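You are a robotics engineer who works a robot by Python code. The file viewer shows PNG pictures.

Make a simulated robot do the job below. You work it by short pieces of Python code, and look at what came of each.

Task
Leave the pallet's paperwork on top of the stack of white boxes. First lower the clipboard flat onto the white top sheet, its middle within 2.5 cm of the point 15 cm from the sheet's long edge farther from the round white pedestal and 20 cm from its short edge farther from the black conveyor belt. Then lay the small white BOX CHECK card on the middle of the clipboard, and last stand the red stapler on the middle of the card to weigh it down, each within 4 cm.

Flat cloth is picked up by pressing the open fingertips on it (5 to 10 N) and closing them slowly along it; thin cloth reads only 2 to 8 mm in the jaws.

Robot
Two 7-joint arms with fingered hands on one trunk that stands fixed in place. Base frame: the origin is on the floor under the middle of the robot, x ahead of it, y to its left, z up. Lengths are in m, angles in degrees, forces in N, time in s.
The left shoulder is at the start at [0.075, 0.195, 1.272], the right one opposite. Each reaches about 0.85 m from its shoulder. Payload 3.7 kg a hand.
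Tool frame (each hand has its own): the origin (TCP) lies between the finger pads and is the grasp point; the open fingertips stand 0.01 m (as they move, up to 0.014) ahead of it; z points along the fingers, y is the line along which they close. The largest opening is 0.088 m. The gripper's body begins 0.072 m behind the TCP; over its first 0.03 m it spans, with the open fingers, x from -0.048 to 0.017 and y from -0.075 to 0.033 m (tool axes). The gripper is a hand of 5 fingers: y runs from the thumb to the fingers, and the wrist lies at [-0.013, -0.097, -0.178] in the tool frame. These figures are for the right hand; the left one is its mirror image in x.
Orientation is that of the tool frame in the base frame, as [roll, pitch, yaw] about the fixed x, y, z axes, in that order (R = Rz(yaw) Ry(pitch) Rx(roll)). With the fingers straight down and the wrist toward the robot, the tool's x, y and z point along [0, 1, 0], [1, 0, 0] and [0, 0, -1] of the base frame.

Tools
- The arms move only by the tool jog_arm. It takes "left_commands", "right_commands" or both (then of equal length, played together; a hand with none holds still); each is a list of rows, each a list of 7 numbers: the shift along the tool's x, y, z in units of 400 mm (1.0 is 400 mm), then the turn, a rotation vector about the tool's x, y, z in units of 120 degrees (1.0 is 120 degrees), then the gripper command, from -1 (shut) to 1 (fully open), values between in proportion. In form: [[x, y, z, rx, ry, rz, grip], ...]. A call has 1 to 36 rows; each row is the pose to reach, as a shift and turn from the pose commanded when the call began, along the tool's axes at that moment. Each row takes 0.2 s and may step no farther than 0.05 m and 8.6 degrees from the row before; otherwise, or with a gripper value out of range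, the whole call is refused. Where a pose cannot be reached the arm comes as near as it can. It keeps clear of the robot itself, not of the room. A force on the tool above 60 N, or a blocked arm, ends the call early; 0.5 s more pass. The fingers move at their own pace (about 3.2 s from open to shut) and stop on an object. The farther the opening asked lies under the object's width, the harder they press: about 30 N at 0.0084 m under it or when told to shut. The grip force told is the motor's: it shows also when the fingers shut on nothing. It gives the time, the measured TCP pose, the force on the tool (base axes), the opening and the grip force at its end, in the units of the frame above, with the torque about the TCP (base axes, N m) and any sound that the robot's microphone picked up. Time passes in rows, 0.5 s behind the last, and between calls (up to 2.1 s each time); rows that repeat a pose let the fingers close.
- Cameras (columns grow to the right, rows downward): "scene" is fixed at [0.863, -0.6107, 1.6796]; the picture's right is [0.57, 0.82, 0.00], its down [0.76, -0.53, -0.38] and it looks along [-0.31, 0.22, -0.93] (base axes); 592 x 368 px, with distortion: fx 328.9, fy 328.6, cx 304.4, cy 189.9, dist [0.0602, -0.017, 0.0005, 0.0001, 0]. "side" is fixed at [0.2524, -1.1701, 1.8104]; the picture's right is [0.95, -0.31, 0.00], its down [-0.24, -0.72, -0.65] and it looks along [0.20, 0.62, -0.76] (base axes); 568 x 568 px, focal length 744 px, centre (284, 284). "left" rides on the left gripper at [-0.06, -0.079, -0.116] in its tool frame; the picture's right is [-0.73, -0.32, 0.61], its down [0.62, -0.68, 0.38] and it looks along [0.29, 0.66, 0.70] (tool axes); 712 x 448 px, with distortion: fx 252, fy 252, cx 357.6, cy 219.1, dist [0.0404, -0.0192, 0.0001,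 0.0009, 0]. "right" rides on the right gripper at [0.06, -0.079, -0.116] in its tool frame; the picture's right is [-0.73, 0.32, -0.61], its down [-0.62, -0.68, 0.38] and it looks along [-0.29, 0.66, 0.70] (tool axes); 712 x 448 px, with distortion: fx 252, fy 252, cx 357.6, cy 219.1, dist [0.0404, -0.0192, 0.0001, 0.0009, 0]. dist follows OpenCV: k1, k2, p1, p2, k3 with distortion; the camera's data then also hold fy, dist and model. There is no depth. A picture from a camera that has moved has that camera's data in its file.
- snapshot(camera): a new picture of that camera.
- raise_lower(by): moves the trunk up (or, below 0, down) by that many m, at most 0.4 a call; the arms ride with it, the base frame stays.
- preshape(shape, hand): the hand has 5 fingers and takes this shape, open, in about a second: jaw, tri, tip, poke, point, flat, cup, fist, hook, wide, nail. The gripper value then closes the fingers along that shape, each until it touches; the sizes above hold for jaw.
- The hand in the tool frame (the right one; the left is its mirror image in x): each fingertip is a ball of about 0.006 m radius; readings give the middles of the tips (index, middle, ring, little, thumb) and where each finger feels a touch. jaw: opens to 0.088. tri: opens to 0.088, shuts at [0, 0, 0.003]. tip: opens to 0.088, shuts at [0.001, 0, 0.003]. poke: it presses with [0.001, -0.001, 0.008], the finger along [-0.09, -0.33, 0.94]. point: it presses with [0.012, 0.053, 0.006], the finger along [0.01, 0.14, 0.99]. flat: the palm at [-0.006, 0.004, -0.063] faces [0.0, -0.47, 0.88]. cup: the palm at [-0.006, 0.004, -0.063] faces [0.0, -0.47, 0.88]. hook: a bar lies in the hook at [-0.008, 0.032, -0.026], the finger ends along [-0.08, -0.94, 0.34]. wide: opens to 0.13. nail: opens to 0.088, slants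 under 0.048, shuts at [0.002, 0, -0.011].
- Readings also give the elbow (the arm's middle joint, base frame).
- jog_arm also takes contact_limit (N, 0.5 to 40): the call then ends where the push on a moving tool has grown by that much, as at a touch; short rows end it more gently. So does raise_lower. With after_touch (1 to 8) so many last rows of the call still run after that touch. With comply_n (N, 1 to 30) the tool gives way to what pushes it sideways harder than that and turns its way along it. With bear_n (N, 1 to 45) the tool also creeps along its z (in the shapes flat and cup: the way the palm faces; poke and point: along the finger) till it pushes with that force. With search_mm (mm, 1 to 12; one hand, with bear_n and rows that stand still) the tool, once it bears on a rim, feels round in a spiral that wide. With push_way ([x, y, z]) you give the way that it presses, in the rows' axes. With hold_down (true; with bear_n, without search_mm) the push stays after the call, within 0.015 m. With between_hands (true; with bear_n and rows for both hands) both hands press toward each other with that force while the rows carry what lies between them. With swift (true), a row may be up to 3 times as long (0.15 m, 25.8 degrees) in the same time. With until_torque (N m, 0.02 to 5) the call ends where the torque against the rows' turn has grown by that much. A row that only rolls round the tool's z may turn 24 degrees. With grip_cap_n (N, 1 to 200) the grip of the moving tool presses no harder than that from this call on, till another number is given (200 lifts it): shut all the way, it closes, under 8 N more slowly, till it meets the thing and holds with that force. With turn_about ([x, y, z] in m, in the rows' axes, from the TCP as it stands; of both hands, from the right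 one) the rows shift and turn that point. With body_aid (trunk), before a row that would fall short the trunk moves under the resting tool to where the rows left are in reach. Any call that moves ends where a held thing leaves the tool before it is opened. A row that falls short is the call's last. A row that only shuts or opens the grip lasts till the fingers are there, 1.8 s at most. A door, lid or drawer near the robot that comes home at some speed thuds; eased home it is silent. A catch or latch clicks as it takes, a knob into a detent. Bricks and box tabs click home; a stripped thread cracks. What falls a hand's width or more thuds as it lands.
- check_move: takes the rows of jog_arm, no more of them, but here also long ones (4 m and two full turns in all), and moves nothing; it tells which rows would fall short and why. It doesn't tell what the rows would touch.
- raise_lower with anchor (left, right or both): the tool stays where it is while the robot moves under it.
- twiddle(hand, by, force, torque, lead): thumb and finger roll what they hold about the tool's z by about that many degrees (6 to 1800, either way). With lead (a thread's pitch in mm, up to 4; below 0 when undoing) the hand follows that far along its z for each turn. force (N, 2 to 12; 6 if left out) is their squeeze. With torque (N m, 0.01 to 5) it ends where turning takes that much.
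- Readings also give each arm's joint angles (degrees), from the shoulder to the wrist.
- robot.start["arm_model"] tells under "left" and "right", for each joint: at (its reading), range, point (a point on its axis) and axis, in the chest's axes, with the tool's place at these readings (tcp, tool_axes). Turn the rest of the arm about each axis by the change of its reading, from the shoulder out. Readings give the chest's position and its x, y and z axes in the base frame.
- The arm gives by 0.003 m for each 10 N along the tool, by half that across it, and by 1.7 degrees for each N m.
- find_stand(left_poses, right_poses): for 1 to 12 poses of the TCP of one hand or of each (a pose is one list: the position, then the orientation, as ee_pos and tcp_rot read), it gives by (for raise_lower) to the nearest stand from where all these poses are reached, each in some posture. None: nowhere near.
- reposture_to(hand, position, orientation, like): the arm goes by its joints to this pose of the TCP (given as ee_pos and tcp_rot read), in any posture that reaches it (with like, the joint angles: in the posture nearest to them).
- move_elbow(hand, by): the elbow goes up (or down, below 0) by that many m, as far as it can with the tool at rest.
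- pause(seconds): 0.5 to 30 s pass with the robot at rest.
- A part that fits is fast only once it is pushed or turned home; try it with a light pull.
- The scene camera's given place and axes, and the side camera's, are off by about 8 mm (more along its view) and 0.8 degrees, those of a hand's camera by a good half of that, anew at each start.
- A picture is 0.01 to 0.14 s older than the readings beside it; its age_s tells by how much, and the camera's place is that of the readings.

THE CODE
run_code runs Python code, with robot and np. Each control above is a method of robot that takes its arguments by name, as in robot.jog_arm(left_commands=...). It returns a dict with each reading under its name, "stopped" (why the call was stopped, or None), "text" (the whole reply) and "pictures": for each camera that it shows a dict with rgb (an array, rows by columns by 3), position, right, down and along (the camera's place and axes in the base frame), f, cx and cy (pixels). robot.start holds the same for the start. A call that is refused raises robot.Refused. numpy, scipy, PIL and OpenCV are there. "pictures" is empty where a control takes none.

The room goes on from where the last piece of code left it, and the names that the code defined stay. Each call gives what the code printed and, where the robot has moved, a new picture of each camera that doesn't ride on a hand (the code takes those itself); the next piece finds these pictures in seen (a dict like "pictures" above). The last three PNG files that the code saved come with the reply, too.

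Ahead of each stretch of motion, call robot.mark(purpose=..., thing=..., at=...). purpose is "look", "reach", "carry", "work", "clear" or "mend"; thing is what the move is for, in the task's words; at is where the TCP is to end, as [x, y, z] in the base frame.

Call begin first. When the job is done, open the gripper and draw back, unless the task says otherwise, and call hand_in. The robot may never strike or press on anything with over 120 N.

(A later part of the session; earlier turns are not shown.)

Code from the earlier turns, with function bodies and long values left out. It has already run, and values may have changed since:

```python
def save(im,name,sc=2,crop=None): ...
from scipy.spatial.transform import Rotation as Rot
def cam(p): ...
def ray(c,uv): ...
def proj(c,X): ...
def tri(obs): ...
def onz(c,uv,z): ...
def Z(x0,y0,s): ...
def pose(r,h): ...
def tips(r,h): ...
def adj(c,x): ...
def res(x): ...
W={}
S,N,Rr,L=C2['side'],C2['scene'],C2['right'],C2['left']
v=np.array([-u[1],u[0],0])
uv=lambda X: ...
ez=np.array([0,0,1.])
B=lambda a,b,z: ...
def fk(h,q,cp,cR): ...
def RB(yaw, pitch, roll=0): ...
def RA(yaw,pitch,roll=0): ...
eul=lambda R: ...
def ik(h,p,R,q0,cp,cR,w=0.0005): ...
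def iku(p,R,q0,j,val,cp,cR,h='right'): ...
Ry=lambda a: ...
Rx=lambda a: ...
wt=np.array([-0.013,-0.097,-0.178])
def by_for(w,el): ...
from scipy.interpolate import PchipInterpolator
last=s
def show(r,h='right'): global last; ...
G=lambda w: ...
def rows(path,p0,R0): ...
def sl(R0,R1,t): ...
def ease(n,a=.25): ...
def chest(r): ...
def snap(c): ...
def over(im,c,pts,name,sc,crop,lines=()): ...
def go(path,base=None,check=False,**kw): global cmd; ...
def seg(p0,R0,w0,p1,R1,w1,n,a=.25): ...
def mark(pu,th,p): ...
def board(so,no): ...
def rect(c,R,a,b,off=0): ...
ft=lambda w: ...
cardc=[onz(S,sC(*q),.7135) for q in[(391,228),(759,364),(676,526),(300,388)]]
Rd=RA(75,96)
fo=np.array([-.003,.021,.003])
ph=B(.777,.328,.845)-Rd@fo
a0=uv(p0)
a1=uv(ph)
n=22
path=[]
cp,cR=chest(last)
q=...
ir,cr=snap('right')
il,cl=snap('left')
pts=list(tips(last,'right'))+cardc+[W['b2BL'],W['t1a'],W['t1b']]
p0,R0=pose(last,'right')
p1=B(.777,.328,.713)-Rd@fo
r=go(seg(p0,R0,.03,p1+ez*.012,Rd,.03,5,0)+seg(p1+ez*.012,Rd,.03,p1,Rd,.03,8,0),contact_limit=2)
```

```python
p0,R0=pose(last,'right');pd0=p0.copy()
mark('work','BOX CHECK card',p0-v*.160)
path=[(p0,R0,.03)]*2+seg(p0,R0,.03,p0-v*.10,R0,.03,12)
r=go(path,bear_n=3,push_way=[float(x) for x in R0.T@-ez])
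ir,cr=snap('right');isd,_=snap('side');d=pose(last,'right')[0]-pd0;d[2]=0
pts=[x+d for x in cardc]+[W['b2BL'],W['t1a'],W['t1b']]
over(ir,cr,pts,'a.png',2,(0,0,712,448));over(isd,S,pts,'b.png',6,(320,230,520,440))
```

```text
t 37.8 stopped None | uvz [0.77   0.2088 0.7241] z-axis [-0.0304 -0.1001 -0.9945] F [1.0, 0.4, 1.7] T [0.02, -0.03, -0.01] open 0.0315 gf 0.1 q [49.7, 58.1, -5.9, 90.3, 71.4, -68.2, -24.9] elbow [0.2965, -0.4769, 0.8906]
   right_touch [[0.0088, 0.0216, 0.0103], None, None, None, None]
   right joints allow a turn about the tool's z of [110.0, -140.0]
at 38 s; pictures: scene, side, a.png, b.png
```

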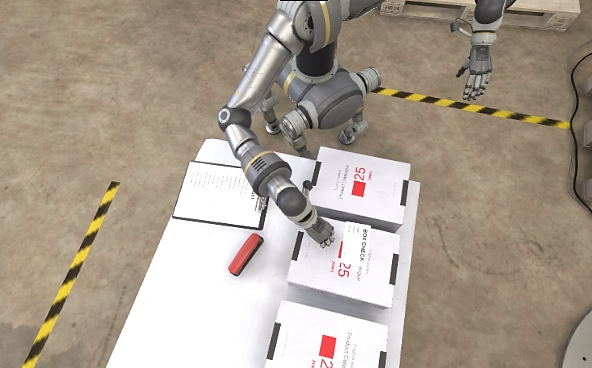

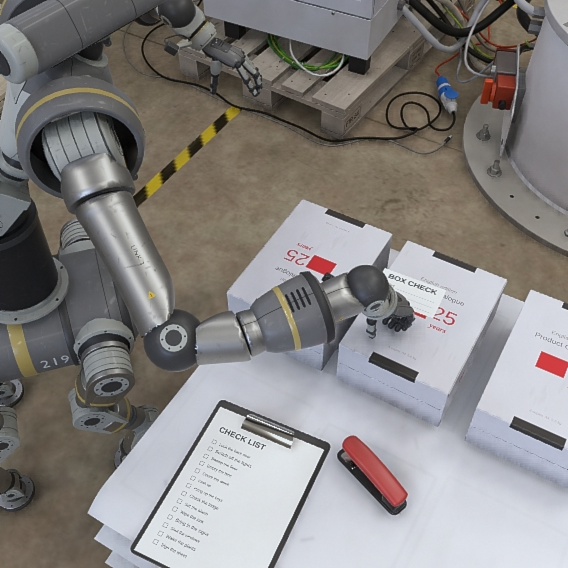

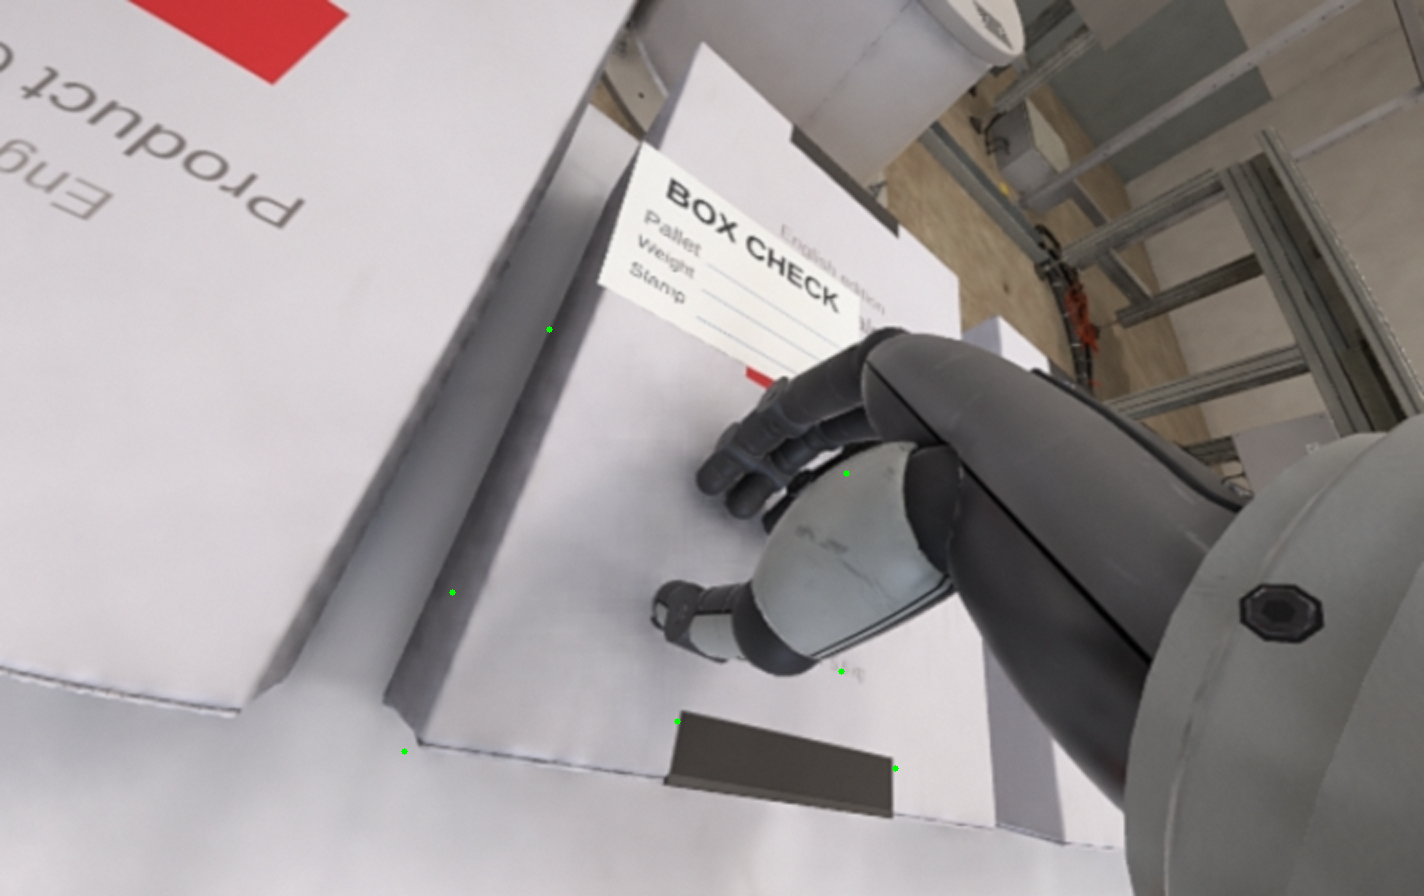

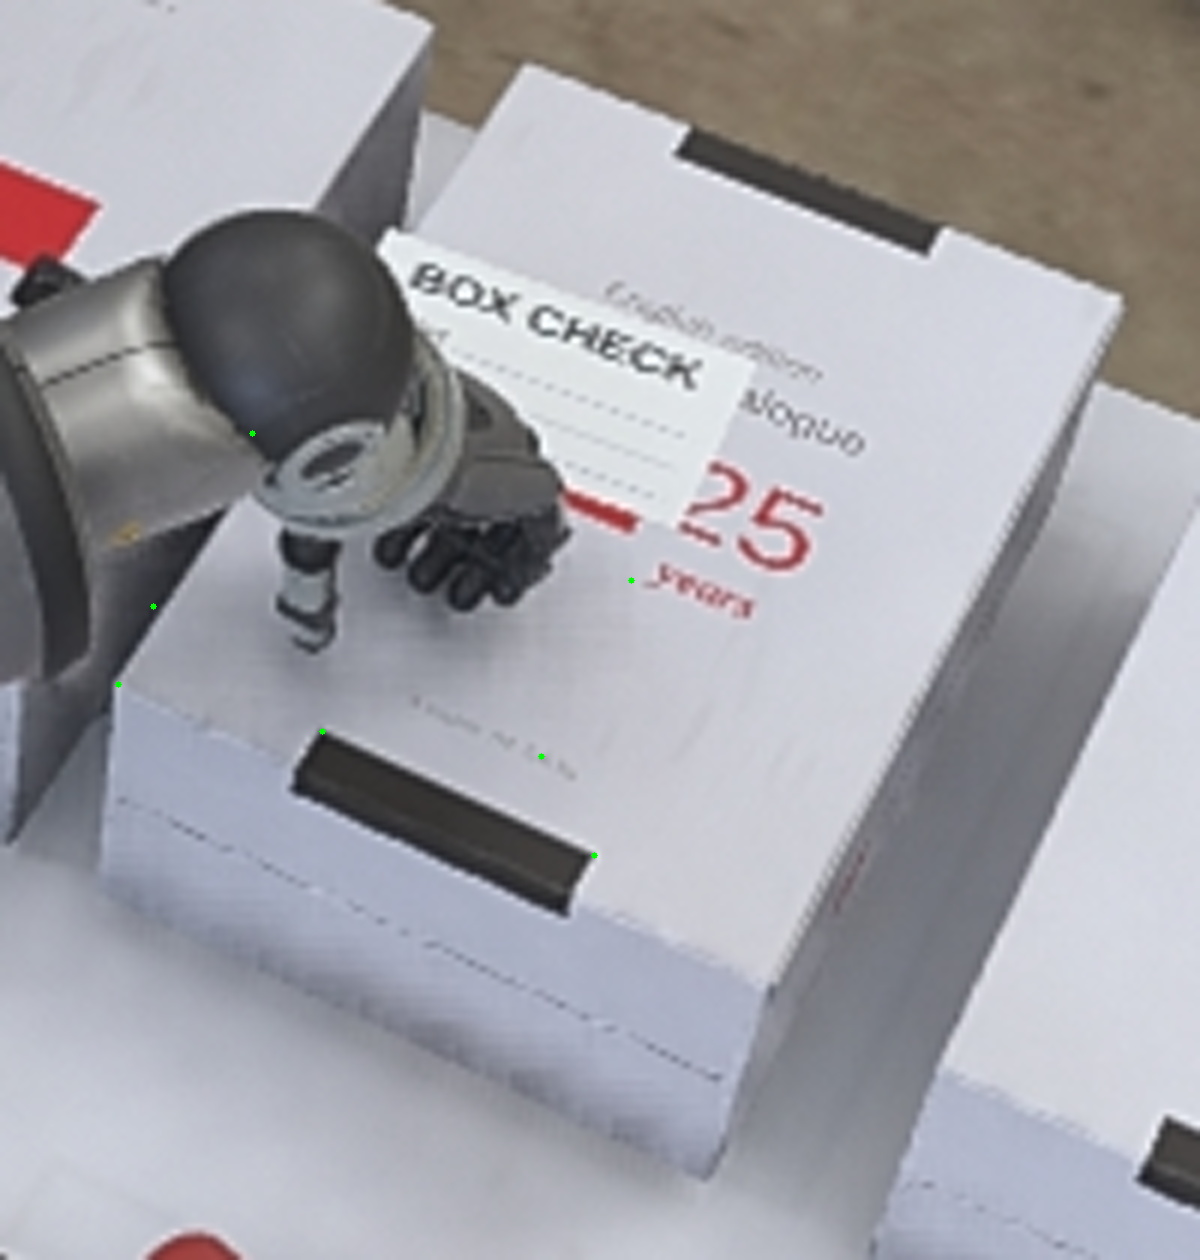

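```python
p0,R0=pose(last,'right')
Rp=RA(0,90)@Ry(-8);print(uv(Rp[:,0]),uv(Rp[:,2]))
po=np.array([.0025,0,.0025]);p1=B(.776,.376,.726)-Rp@po
n=13;path=[]
for t in ease(n,.2):
    path.append((p0+(p1-p0)*t+ez*.022*np.sin(np.pi*t)**.6*(t<.9999) if t<.9999 else p1,sl(R0,Rp,t),.03+.044*min(1,t*1.3)))
for p,R,w in path: print(uv(p),min((p+R@np.array([0,sg*(w/2+.006),.003]))[2] for sg in(-1,1)).round(4))
go(path,check=True)
```

```text
[-0.      0.9903 -0.1392] [ 0.     -0.1392 -0.9903]
[0.7702 0.2119 0.7282] 0.7229
[0.7705 0.221  0.7336] 0.7282
[0.771  0.2358 0.7392] 0.7336
[0.7716 0.2517 0.7435] 0.7378
[0.7722 0.2675 0.7464] 0.7406
[0.7727 0.2834 0.7481] 0.7423
[0.7733 0.2993 0.7485] 0.743
[0.7739 0.3152 0.7478] 0.7425
[0.7745 0.331  0.7458] 0.7409
[0.775  0.3469 0.7424] 0.7382
[0.7756 0.3617 0.7376] 0.734
[0.7759 0.3708 0.7327] 0.7296
[0.776  0.3739 0.7288] 0.7259
every row is in reach
right fingertips at the last pose, as now bent (base frame): [[0.812, -0.344, 0.723], [0.802, -0.353, 0.725], [0.793, -0.363, 0.73], [0.786, -0.371, 0.742], [0.78, -0.315, 0.725]]
at 38 s; pictures: scene, side
```

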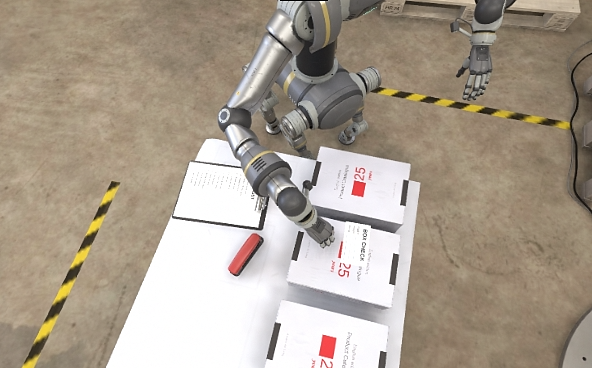

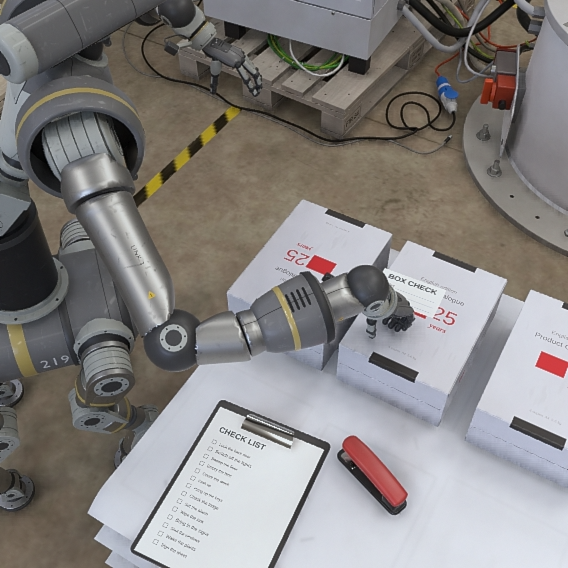

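```python
mark('mend','BOX CHECK card',p1-ez*.007)
r=go(path);print([uv(x) for x in tips(r,'right')])
p0,R0=pose(last,'right')
r=go(seg(p0,R0,.074,p0-ez*.005,R0,.074,2,0)+[(p0-ez*.005,R0,.074)]*4,bear_n=5,push_way=[float(x) for x in R0.T@-ez]);print([uv(x) for x in tips(r,'right')],'T tool',R0.T@r['right_torque'])
ir,cr=snap('right');il,cl=snap('left');save(ir,'a.png',2);save(il,'b.png',6,(380,0,580,120))
```

```text
t 40.8 stopped None | uvz [0.7747 0.3748 0.7268] z-axis [-0.0039 -0.1409 -0.99  ] F [0.6, 0.2, 1.0] T [-0.01, 0.0, -0.01] open 0.0757 gf 0.0 q [78.0, 25.6, -26.2, 78.3, 0.4, -95.2, 57.0] elbow [0.446, -0.3248, 0.841]
   right joints allow a turn about the tool's z of [70.0, -130.0]
[array([0.8178, 0.3791, 0.7219]), array([0.8181, 0.3637, 0.7244]), array([0.8186, 0.3523, 0.7302]), array([0.818 , 0.3413, 0.7451]), array([0.7308, 0.3745, 0.7243])]
t 42.5 stopped None | uvz [0.7751 0.3739 0.7204] z-axis [ 0.0046 -0.1375 -0.9905] F [-0.3, 0.0, 3.5] T [-0.04, -0.06, -0.06] open 0.0735 gf 0.1 q [77.5, 25.5, -26.3, 77.8, -0.2, -94.1, 57.5] elbow [0.4466, -0.3272, 0.8415]
   left_mean force [0.11, 0.0, -0.03]
   right_mean force [-0.93, 1.01, 5.68]
   right_touch [[0.0082, 0.0467, 0.0073], None, None, None, [0.0007, -0.0465, 0.0084]]
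   right joints allow a turn about the tool's z of [70.0, -130.0]
[array([0.8177, 0.3781, 0.7167]), array([0.8199, 0.3655, 0.719 ]), array([0.819 , 0.3513, 0.7241]), array([0.8182, 0.3403, 0.739 ]), array([0.7312, 0.3737, 0.7175])] T tool [-0.0606  0.0187  0.0692]
at 42 s; pictures: scene, side, a.png, b.png
```

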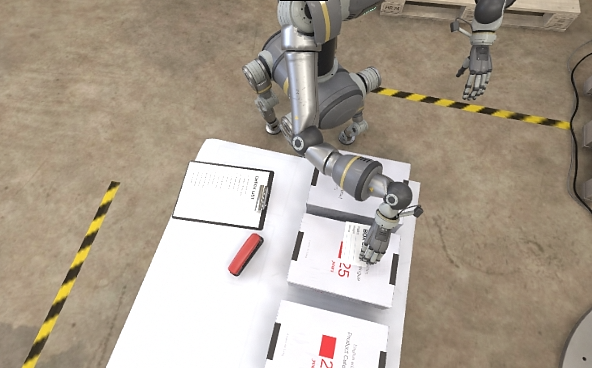

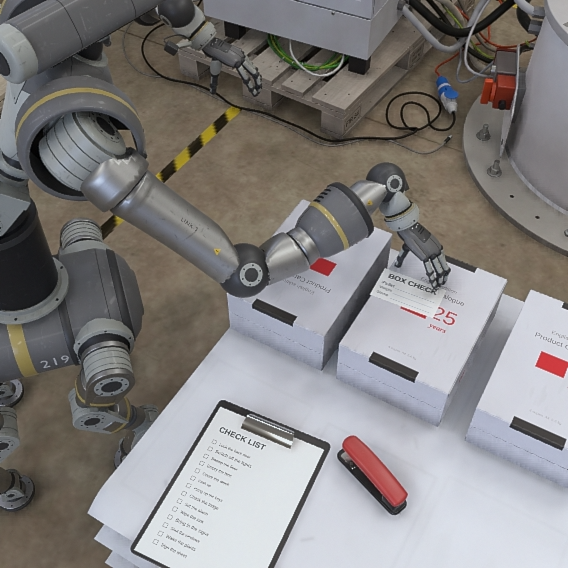

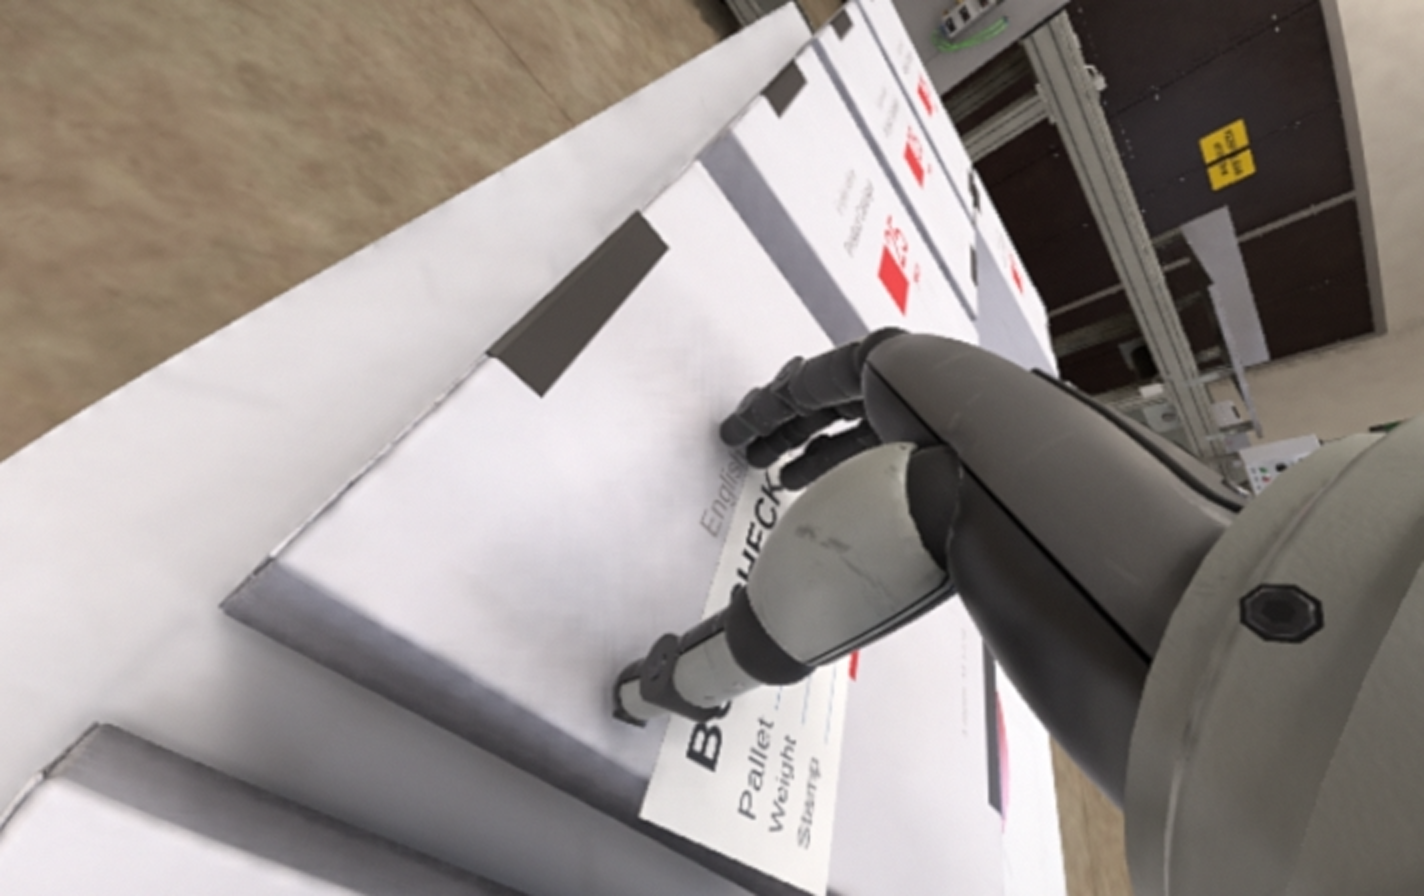

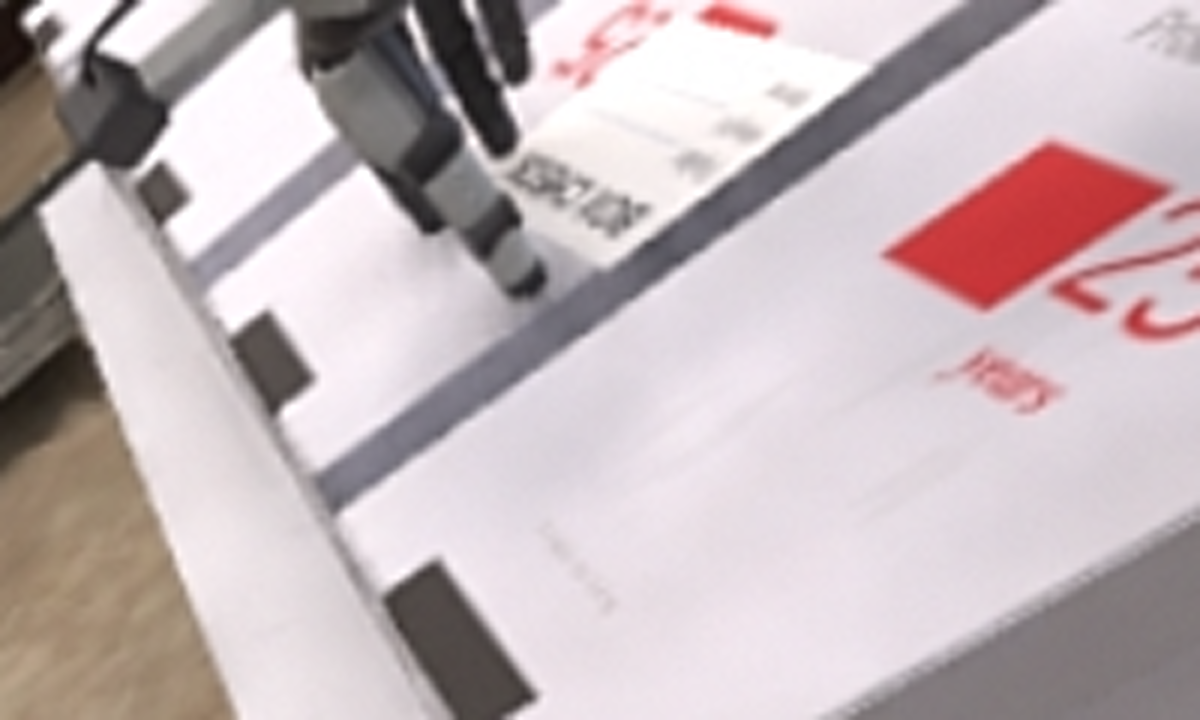

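```python
p0,R0=pose(last,'right');pd0=p0.copy()
mark('work','BOX CHECK card',p0-v*.172)
r=go(seg(p0,R0,.074,p0-v*.05,R0,.074,8),bear_n=5,push_way=[float(x) for x in R0.T@-ez]);print([uv(x) for x in tips(r,'right')],'T tool',R0.T@r['right_torque'])
ir,cr=snap('right');isd,_=snap('side');d=pose(last,'right')[0]-pd0+v*.012;d[2]=0
pts=[x+d for x in cardc]+[W['b2BL'],W['t1a'],W['t1b']]
over(ir,cr,pts,'a.png',2,(0,0,712,448));over(isd,S,pts,'b.png',6,(320,230,520,440))
```

```text
t 44.5 stopped None | uvz [0.7766 0.3249 0.7218] z-axis [ 0.0068 -0.134  -0.991 ] F [1.7, 1.5, 4.0] T [-0.09, -0.13, 0.05] open 0.0746 gf 0.1 q [70.6, 31.3, -22.3, 87.2, 2.6, -95.2, 56.5] elbow [0.4094, -0.3594, 0.8303]
   right_touch [[0.008, 0.0475, 0.0086], None, None, None, None]
   right joints allow a turn about the tool's z of [90.0, -140.0]
[array([0.8194, 0.3286, 0.7172]), array([0.8188, 0.3147, 0.7204]), array([0.8206, 0.3025, 0.7255]), array([0.8198, 0.2914, 0.7404]), array([0.7338, 0.3244, 0.7188])] T tool [-0.1589  0.0381 -0.0282]
at 45 s; pictures: scene, side, a.png, b.png
```

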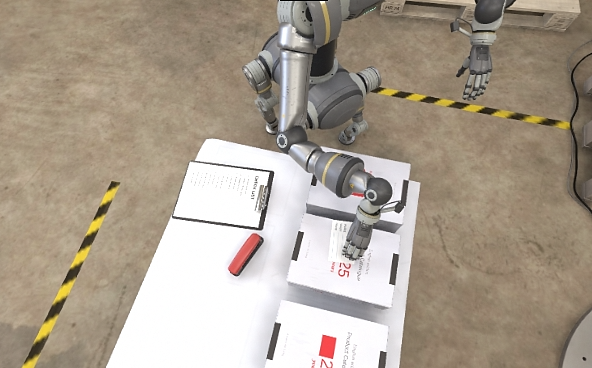

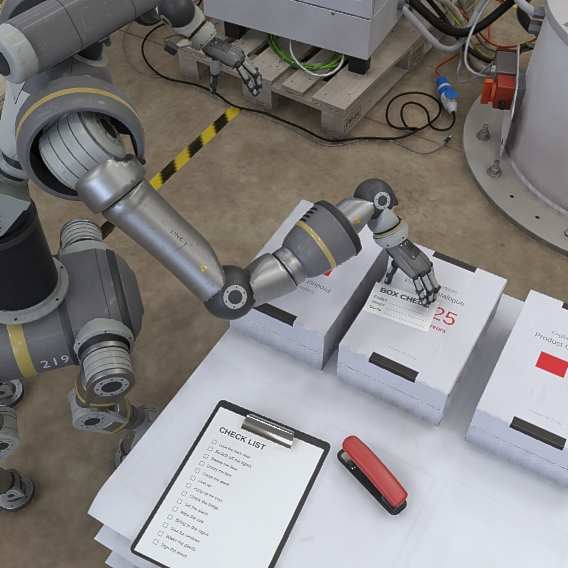

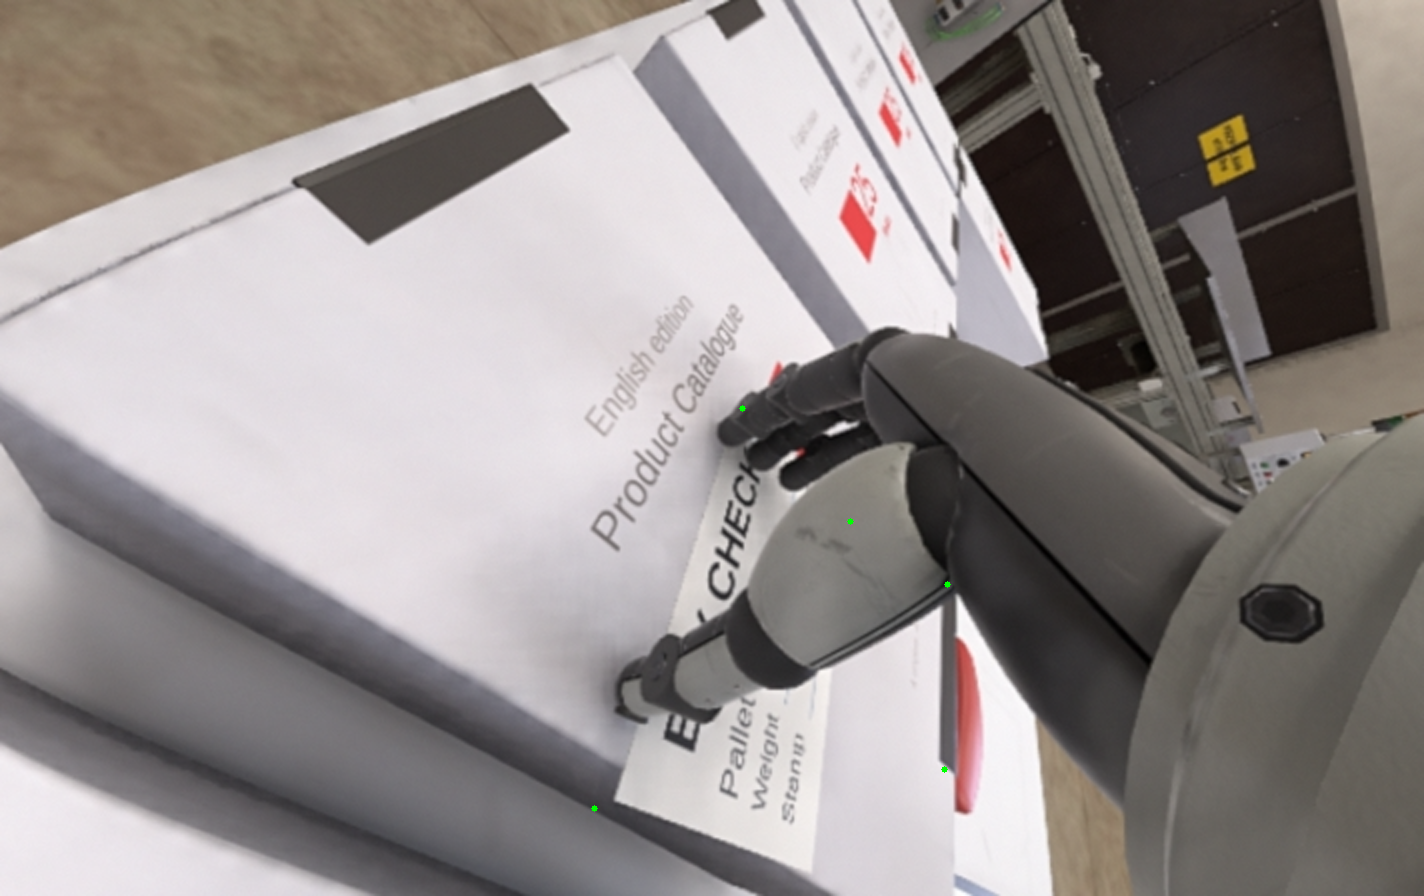

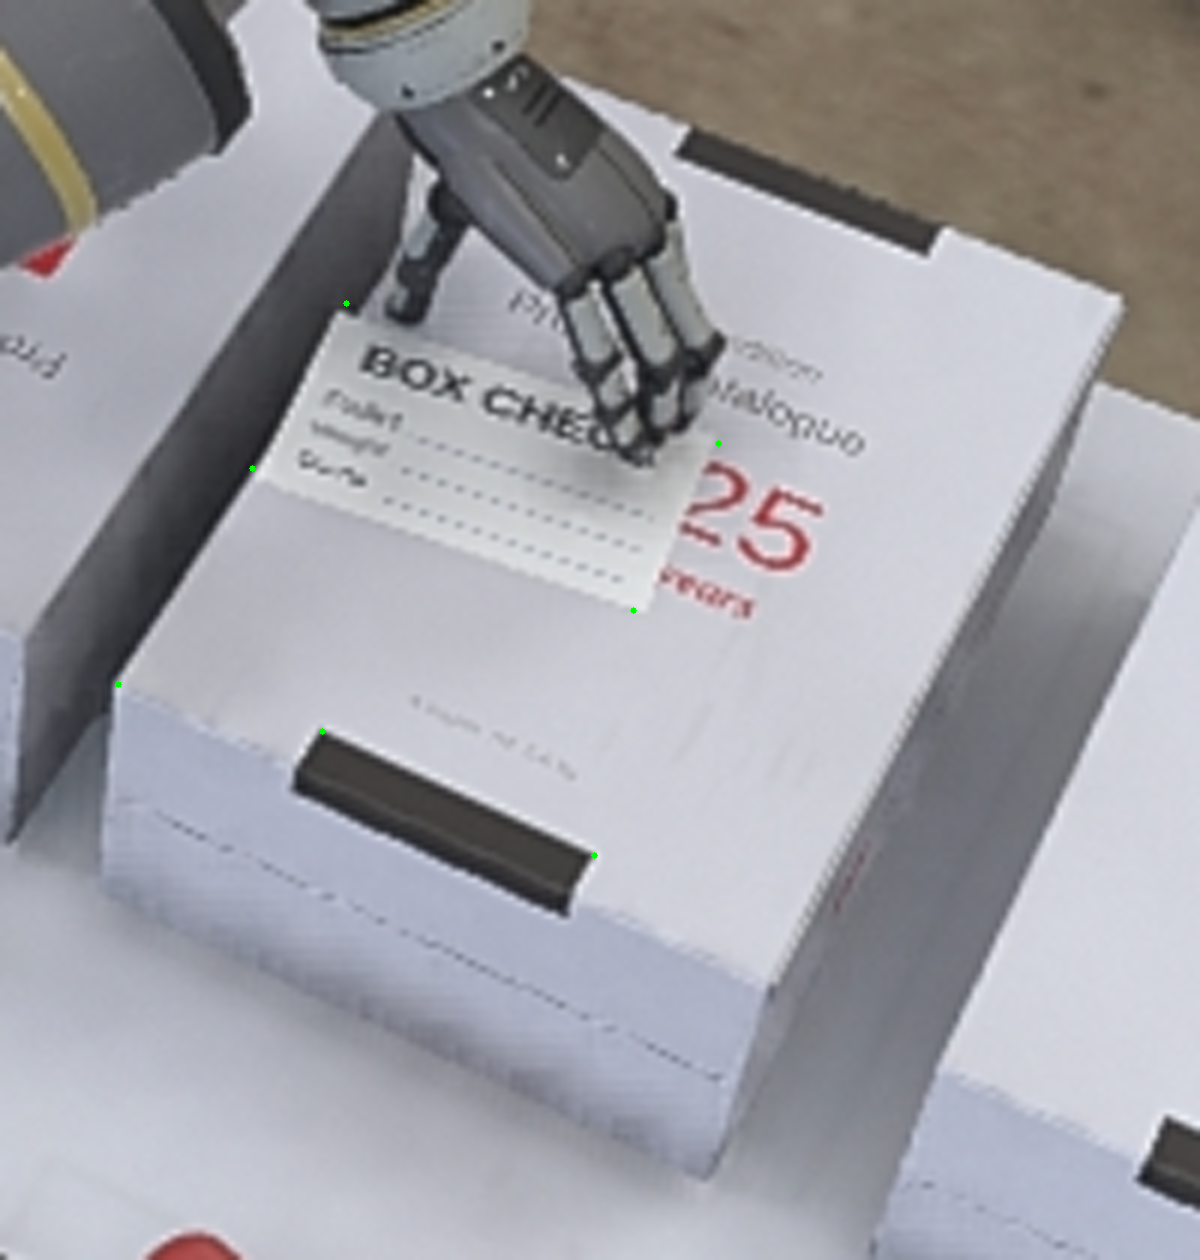

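```python
p0,R0=pose(last,'right')
Rz=lambda a:Rot.from_euler('z',a,degrees=True).as_matrix()
R1=R0@Rx(-.5);print((R1@[0,-.044,0])[2]-(R0@[0,-.044,0])[2])
path=seg(p0,R1,.074,p0-v*.121,Rz(-3)@R1,.074,18)
r=go(path,bear_n=5,push_way=[float(x) for x in R0.T@-ez]);print([uv(x) for x in tips(r,'right')],'T tool',R0.T@r['right_torque'])
ir,cr=snap('right');isd,_=snap('side');d=pose(last,'right')[0]-pd0+v*.012;d[2]=0
pts=[x+d for x in cardc]+[W['b2BL'],W['t1a'],W['t1b']]
over(ir,cr,pts,'a.png',2,(0,0,712,448));over(isd,S,pts,'b.png',8,(310,280,460,420))
```

```text
-0.00038048453962148096
t 48.7 stopped None | uvz [0.7759 0.2039 0.7215] z-axis [ 0.0065 -0.1345 -0.9909] F [2.2, 1.1, 3.7] T [0.05, -0.01, -0.05] open 0.0745 gf 0.0 q [52.4, 43.4, -9.2, 102.4, 9.1, -95.1, 57.4] elbow [0.321, -0.4197, 0.8308]
   right_touch [[0.0076, 0.0459, 0.009], None, None, None, [0.0015, -0.0478, 0.0082]]
   right joints allow a turn about the tool's z of [160.0, -220.0]
[array([0.8188, 0.2053, 0.7172]), array([0.8175, 0.1915, 0.7204]), array([0.8185, 0.1792, 0.7255]), array([0.817 , 0.1681, 0.7404]), array([0.7331, 0.2056, 0.7182])] T tool [0.0372 0.0404 0.0457]
at 49 s; pictures: scene, side, a.png, b.png
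```

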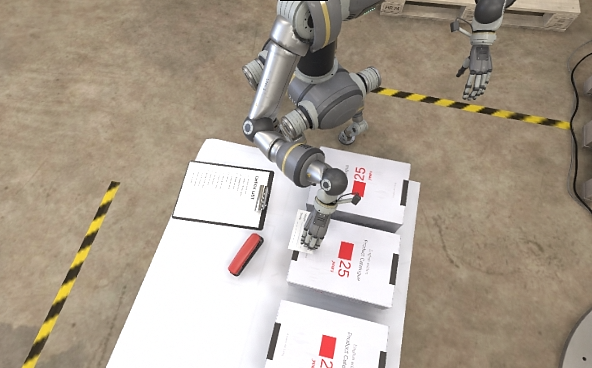

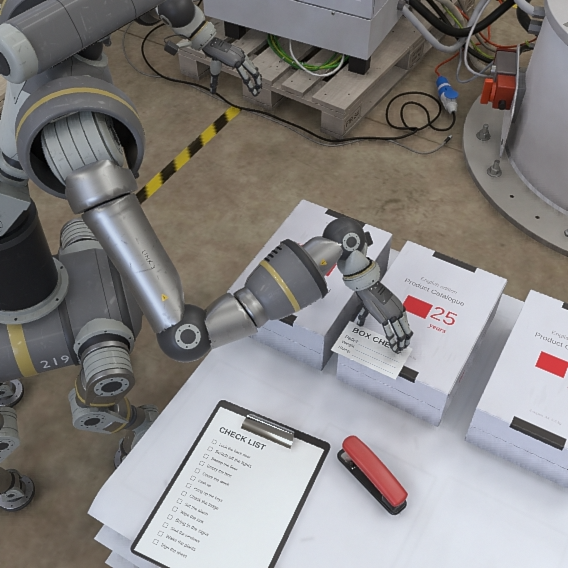

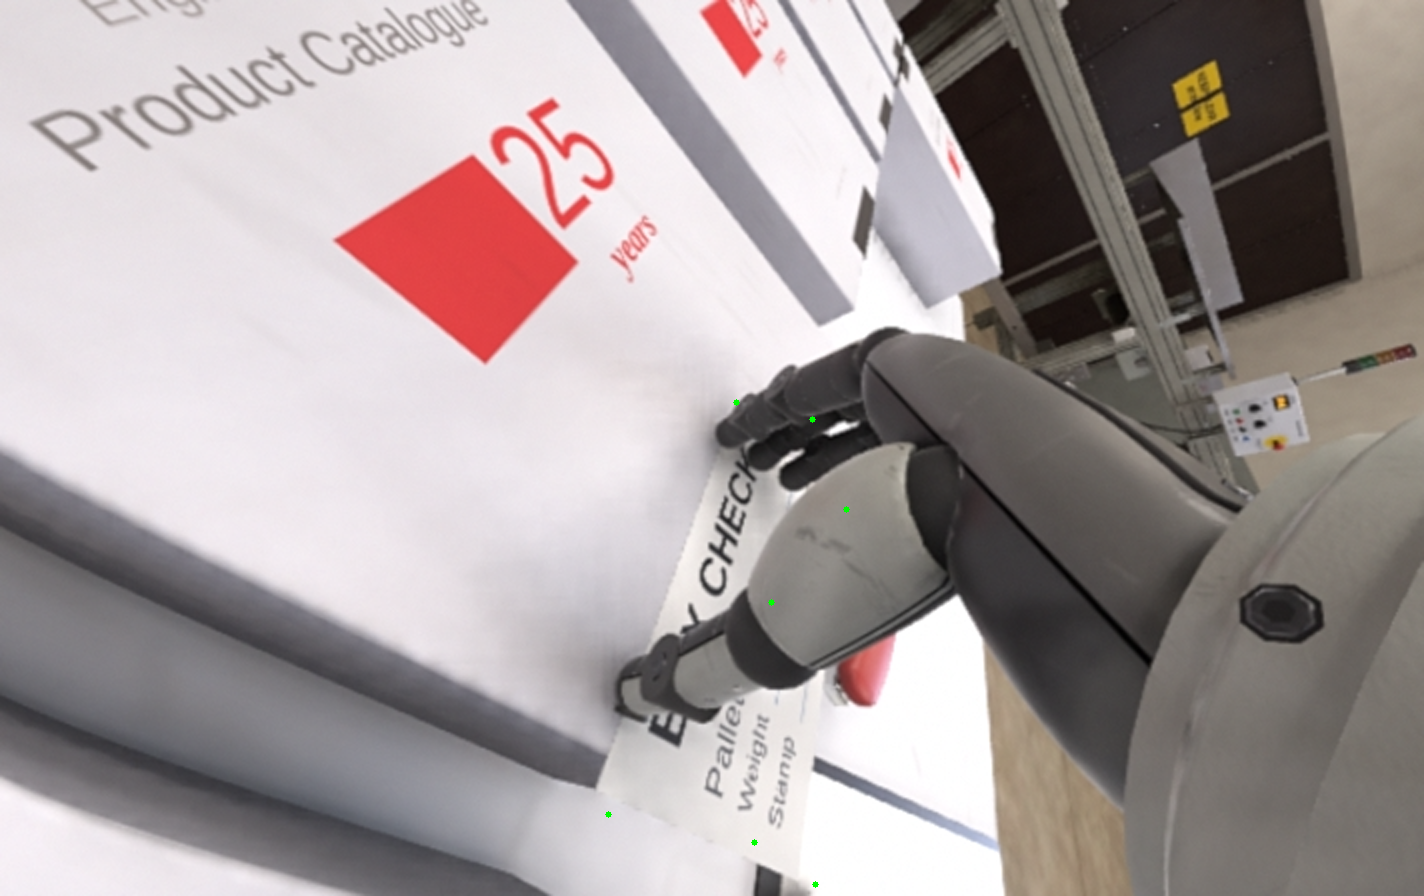

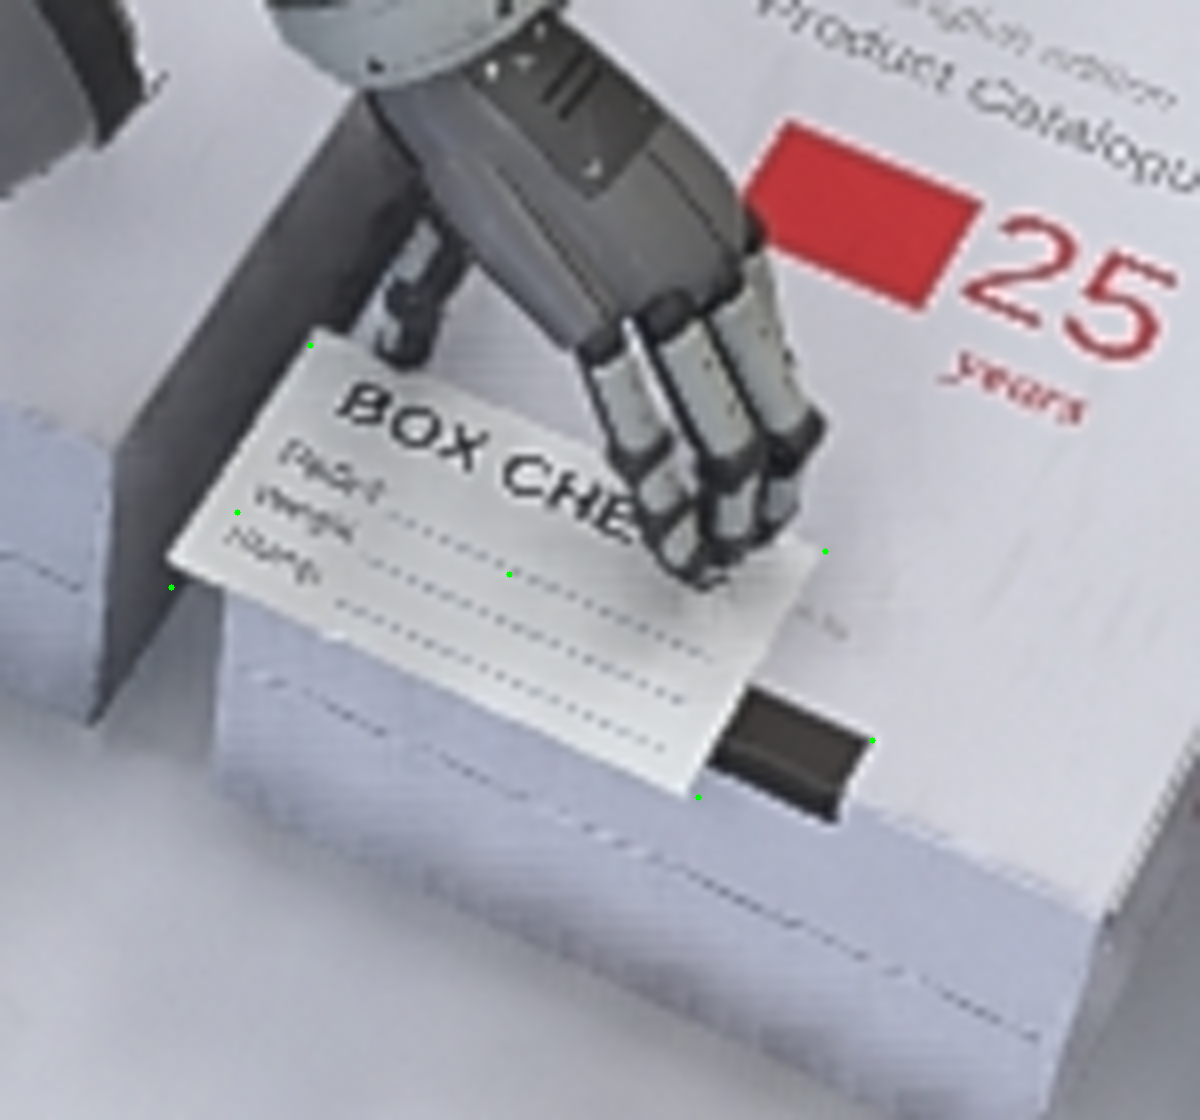

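```python
a=Z(310,280,8)
cardc=[onz(S,a(*q),.7128) for q in[(316,323),(821,552),(686,797),(166,560)]];print([uv(x) for x in cardc],uv(np.mean(cardc,0)))
p0,R0=pose(last,'right');Rc=RA(76,36);print(np.degrees(Rot.from_matrix(R0.T@Rc).magnitude()))
th=lambda w:np.array([0,-(w/2+.0065),.003])
t0_=uv(p0+R0@th(.074))
ts=[0,.15,.5,.75,.9,1]
fu=PchipInterpolator(ts,[t0_[0],.735,.752,.763,.766,.768]);fv=PchipInterpolator(ts,[t0_[1],.198,.135,.098,.096,.104]);fz=PchipInterpolator(ts,[t0_[2],.742,.748,.725,.703,.696])
n=18;path=[]
for t in ease(n,.15):
    w=.074-.046*min(1,t*1.2);R=sl(R0,Rc,t);path.append((B(float(fu(t)),float(fv(t)),float(fz(t)))-R@th(w),R,w))
cp,cR=chest(last);q=np.array(last['right_joint angles'])
for p,R,w in path:
    q,e=ik('right',p,R,q,cp,cR);print(uv(p+R@th(w)),uv(p+R@ft(w)),uv(p+R@wt),np.round(q),round(e,3))
go(path,check=True)
```

```text
[array([0.7104, 0.2061, 0.7128]), array([0.8382, 0.2053, 0.7128]), array([0.8396, 0.1304, 0.7128]), array([0.712 , 0.129 , 0.7128])] [0.7751 0.1677 0.7128]
96.11860691654452
[0.7325 0.2056 0.7204] [0.8183 0.2024 0.7223] [0.6751 0.2175 0.9004] [ 52.  44.  -9. 104.   9. -94.  57.] 0.0
[0.733  0.2044 0.728 ] [0.8167 0.2052 0.732 ] [0.6694 0.2088 0.9065] [ 50.  45.  -7. 106.  11. -92.  56.] 0.0
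[0.7341 0.201  0.7383] [0.8139 0.208  0.7459] [0.6613 0.1925 0.9137] [ 46.  47.  -4. 110.  12. -88.  55.] 0.0
[0.7356 0.1959 0.7428] [0.8107 0.2087 0.7541] [0.6542 0.1724 0.9135] [ 41.  49.  -1. 113.  14. -81.  54.] 0.0
[0.7381 0.1869 0.7447] [0.8077 0.2047 0.7595] [0.6497 0.1479 0.9096] [ 34.  50.   4. 115.  16. -73.  52.] 0.0
[0.7414 0.1746 0.7461] [0.8051 0.1965 0.7642] [0.6476 0.1197 0.9041] [ 27.  51.  10. 116.  18. -64.  49.] 0.0
[0.745  0.1608 0.7472] [0.8025 0.1857 0.7682] [0.6478 0.0897 0.8971] [ 19.  51.  16. 117.  21. -54.  45.] 0.0
[0.7487 0.147  0.7478] [0.7998 0.1742 0.7714] [0.6499 0.0599 0.8888] [ 12.  52.  22. 116.  26. -43.  41.] 0.0
[0.752 0.135 0.748] [0.7967 0.1636 0.7737] [0.6536 0.0322 0.8792] [  5.  53.  26. 114.  31. -32.  36.] 0.0
[0.7552 0.1233 0.7456] [0.7934 0.1524 0.7729] [0.6591 0.0052 0.8661] [ -3.  56.  29. 112.  36. -18.  33.] 0.0
[0.7584 0.1112 0.7395] [0.7904 0.1401 0.7679] [ 0.6665 -0.0214  0.8488] [-12.  61.  30. 107.  38.  -3.  34.] 0.0
[0.7612 0.1017 0.7316] [0.7873 0.1298 0.7606] [ 0.6756 -0.0444  0.8292] [-17.  65.  29. 102.  37.  11.  36.] 0.0
[0.7633 0.0977 0.7236] [0.7838 0.1244 0.7528] [ 0.6856 -0.0608  0.8091] [-17.  67.  24.  96.  35.  22.  37.] 0.0
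[0.7647 0.0965 0.7133] [0.78   0.1212 0.742 ] [ 0.6968 -0.0731  0.7865] [-12.  69.  16.  90.  32.  33.  38.] 0.0
[0.7658 0.096  0.7038] [0.7775 0.1203 0.734 ] [ 0.7099 -0.0823  0.7659] [-3. 70.  6. 83. 28. 43. 40.] 0.0
[0.767  0.0987 0.6987] [0.7754 0.1224 0.7304] [ 0.723 -0.086  0.751] [ 6. 69. -1. 76. 23. 51. 42.] 0.0
[0.7678 0.1026 0.6965] [0.7742 0.1259 0.729 ] [ 0.7314 -0.0853  0.743 ] [12. 68. -5. 73. 20. 55. 43.] 0.0
[0.768 0.104 0.696] [0.7738 0.1271 0.7288] [ 0.7343 -0.0849  0.7405] [13. 67. -6. 71. 19. 57. 44.] 0.0
every row is in reach
right fingertips at the last pose, as now bent (base frame): [[0.619, -0.483, 0.744], [0.625, -0.496, 0.745], [0.629, -0.509, 0.746], [0.626, -0.525, 0.754], [0.575, -0.511, 0.675]]
at 49 s; pictures: scene, side
```

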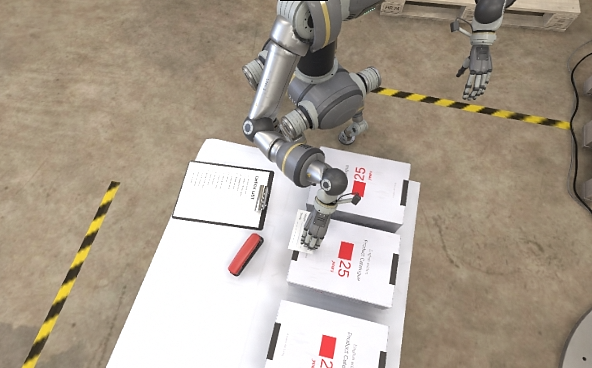

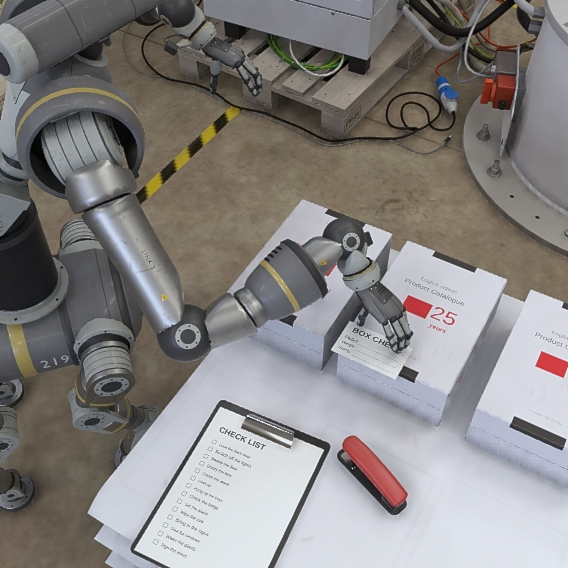

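```python
mark('reach','BOX CHECK card',B(.775,.141,.7145))
r=go(path);print([uv(x) for x in tips(r,'right')])
ir,cr=snap('right');isd,_=snap('side');isc,_=snap('scene')
pts=cardc+list(tips(r,'right'))
over(ir,cr,pts,'a.png',2,(0,0,712,448));over(isd,S,pts,'b.png',6,(260,280,460,470));over(isc,N,pts,'c.png',8,(220,170,360,290))
```

```text
t 52.6 stopped None | uvz [0.7693 0.1122 0.7124] z-axis [ 0.1926  0.7826 -0.592 ] F [0.5, 0.0, 0.8] T [-0.04, -0.03, -0.02] open 0.0273 gf 0.1 q [15.2, 70.0, -12.5, 71.0, 24.3, 58.2, 40.5] elbow [0.2116, -0.5035, 0.9399]
   right joints allow a turn about the tool's z of [60.0, -230.0]
[array([0.7679, 0.1275, 0.7258]), array([0.7817, 0.1247, 0.7261]), array([0.7947, 0.1188, 0.7294]), array([0.8057, 0.1086, 0.7362]), array([0.7668, 0.1023, 0.6942])]
at 53 s; pictures: scene, side, a.png, b.png, c.png
```

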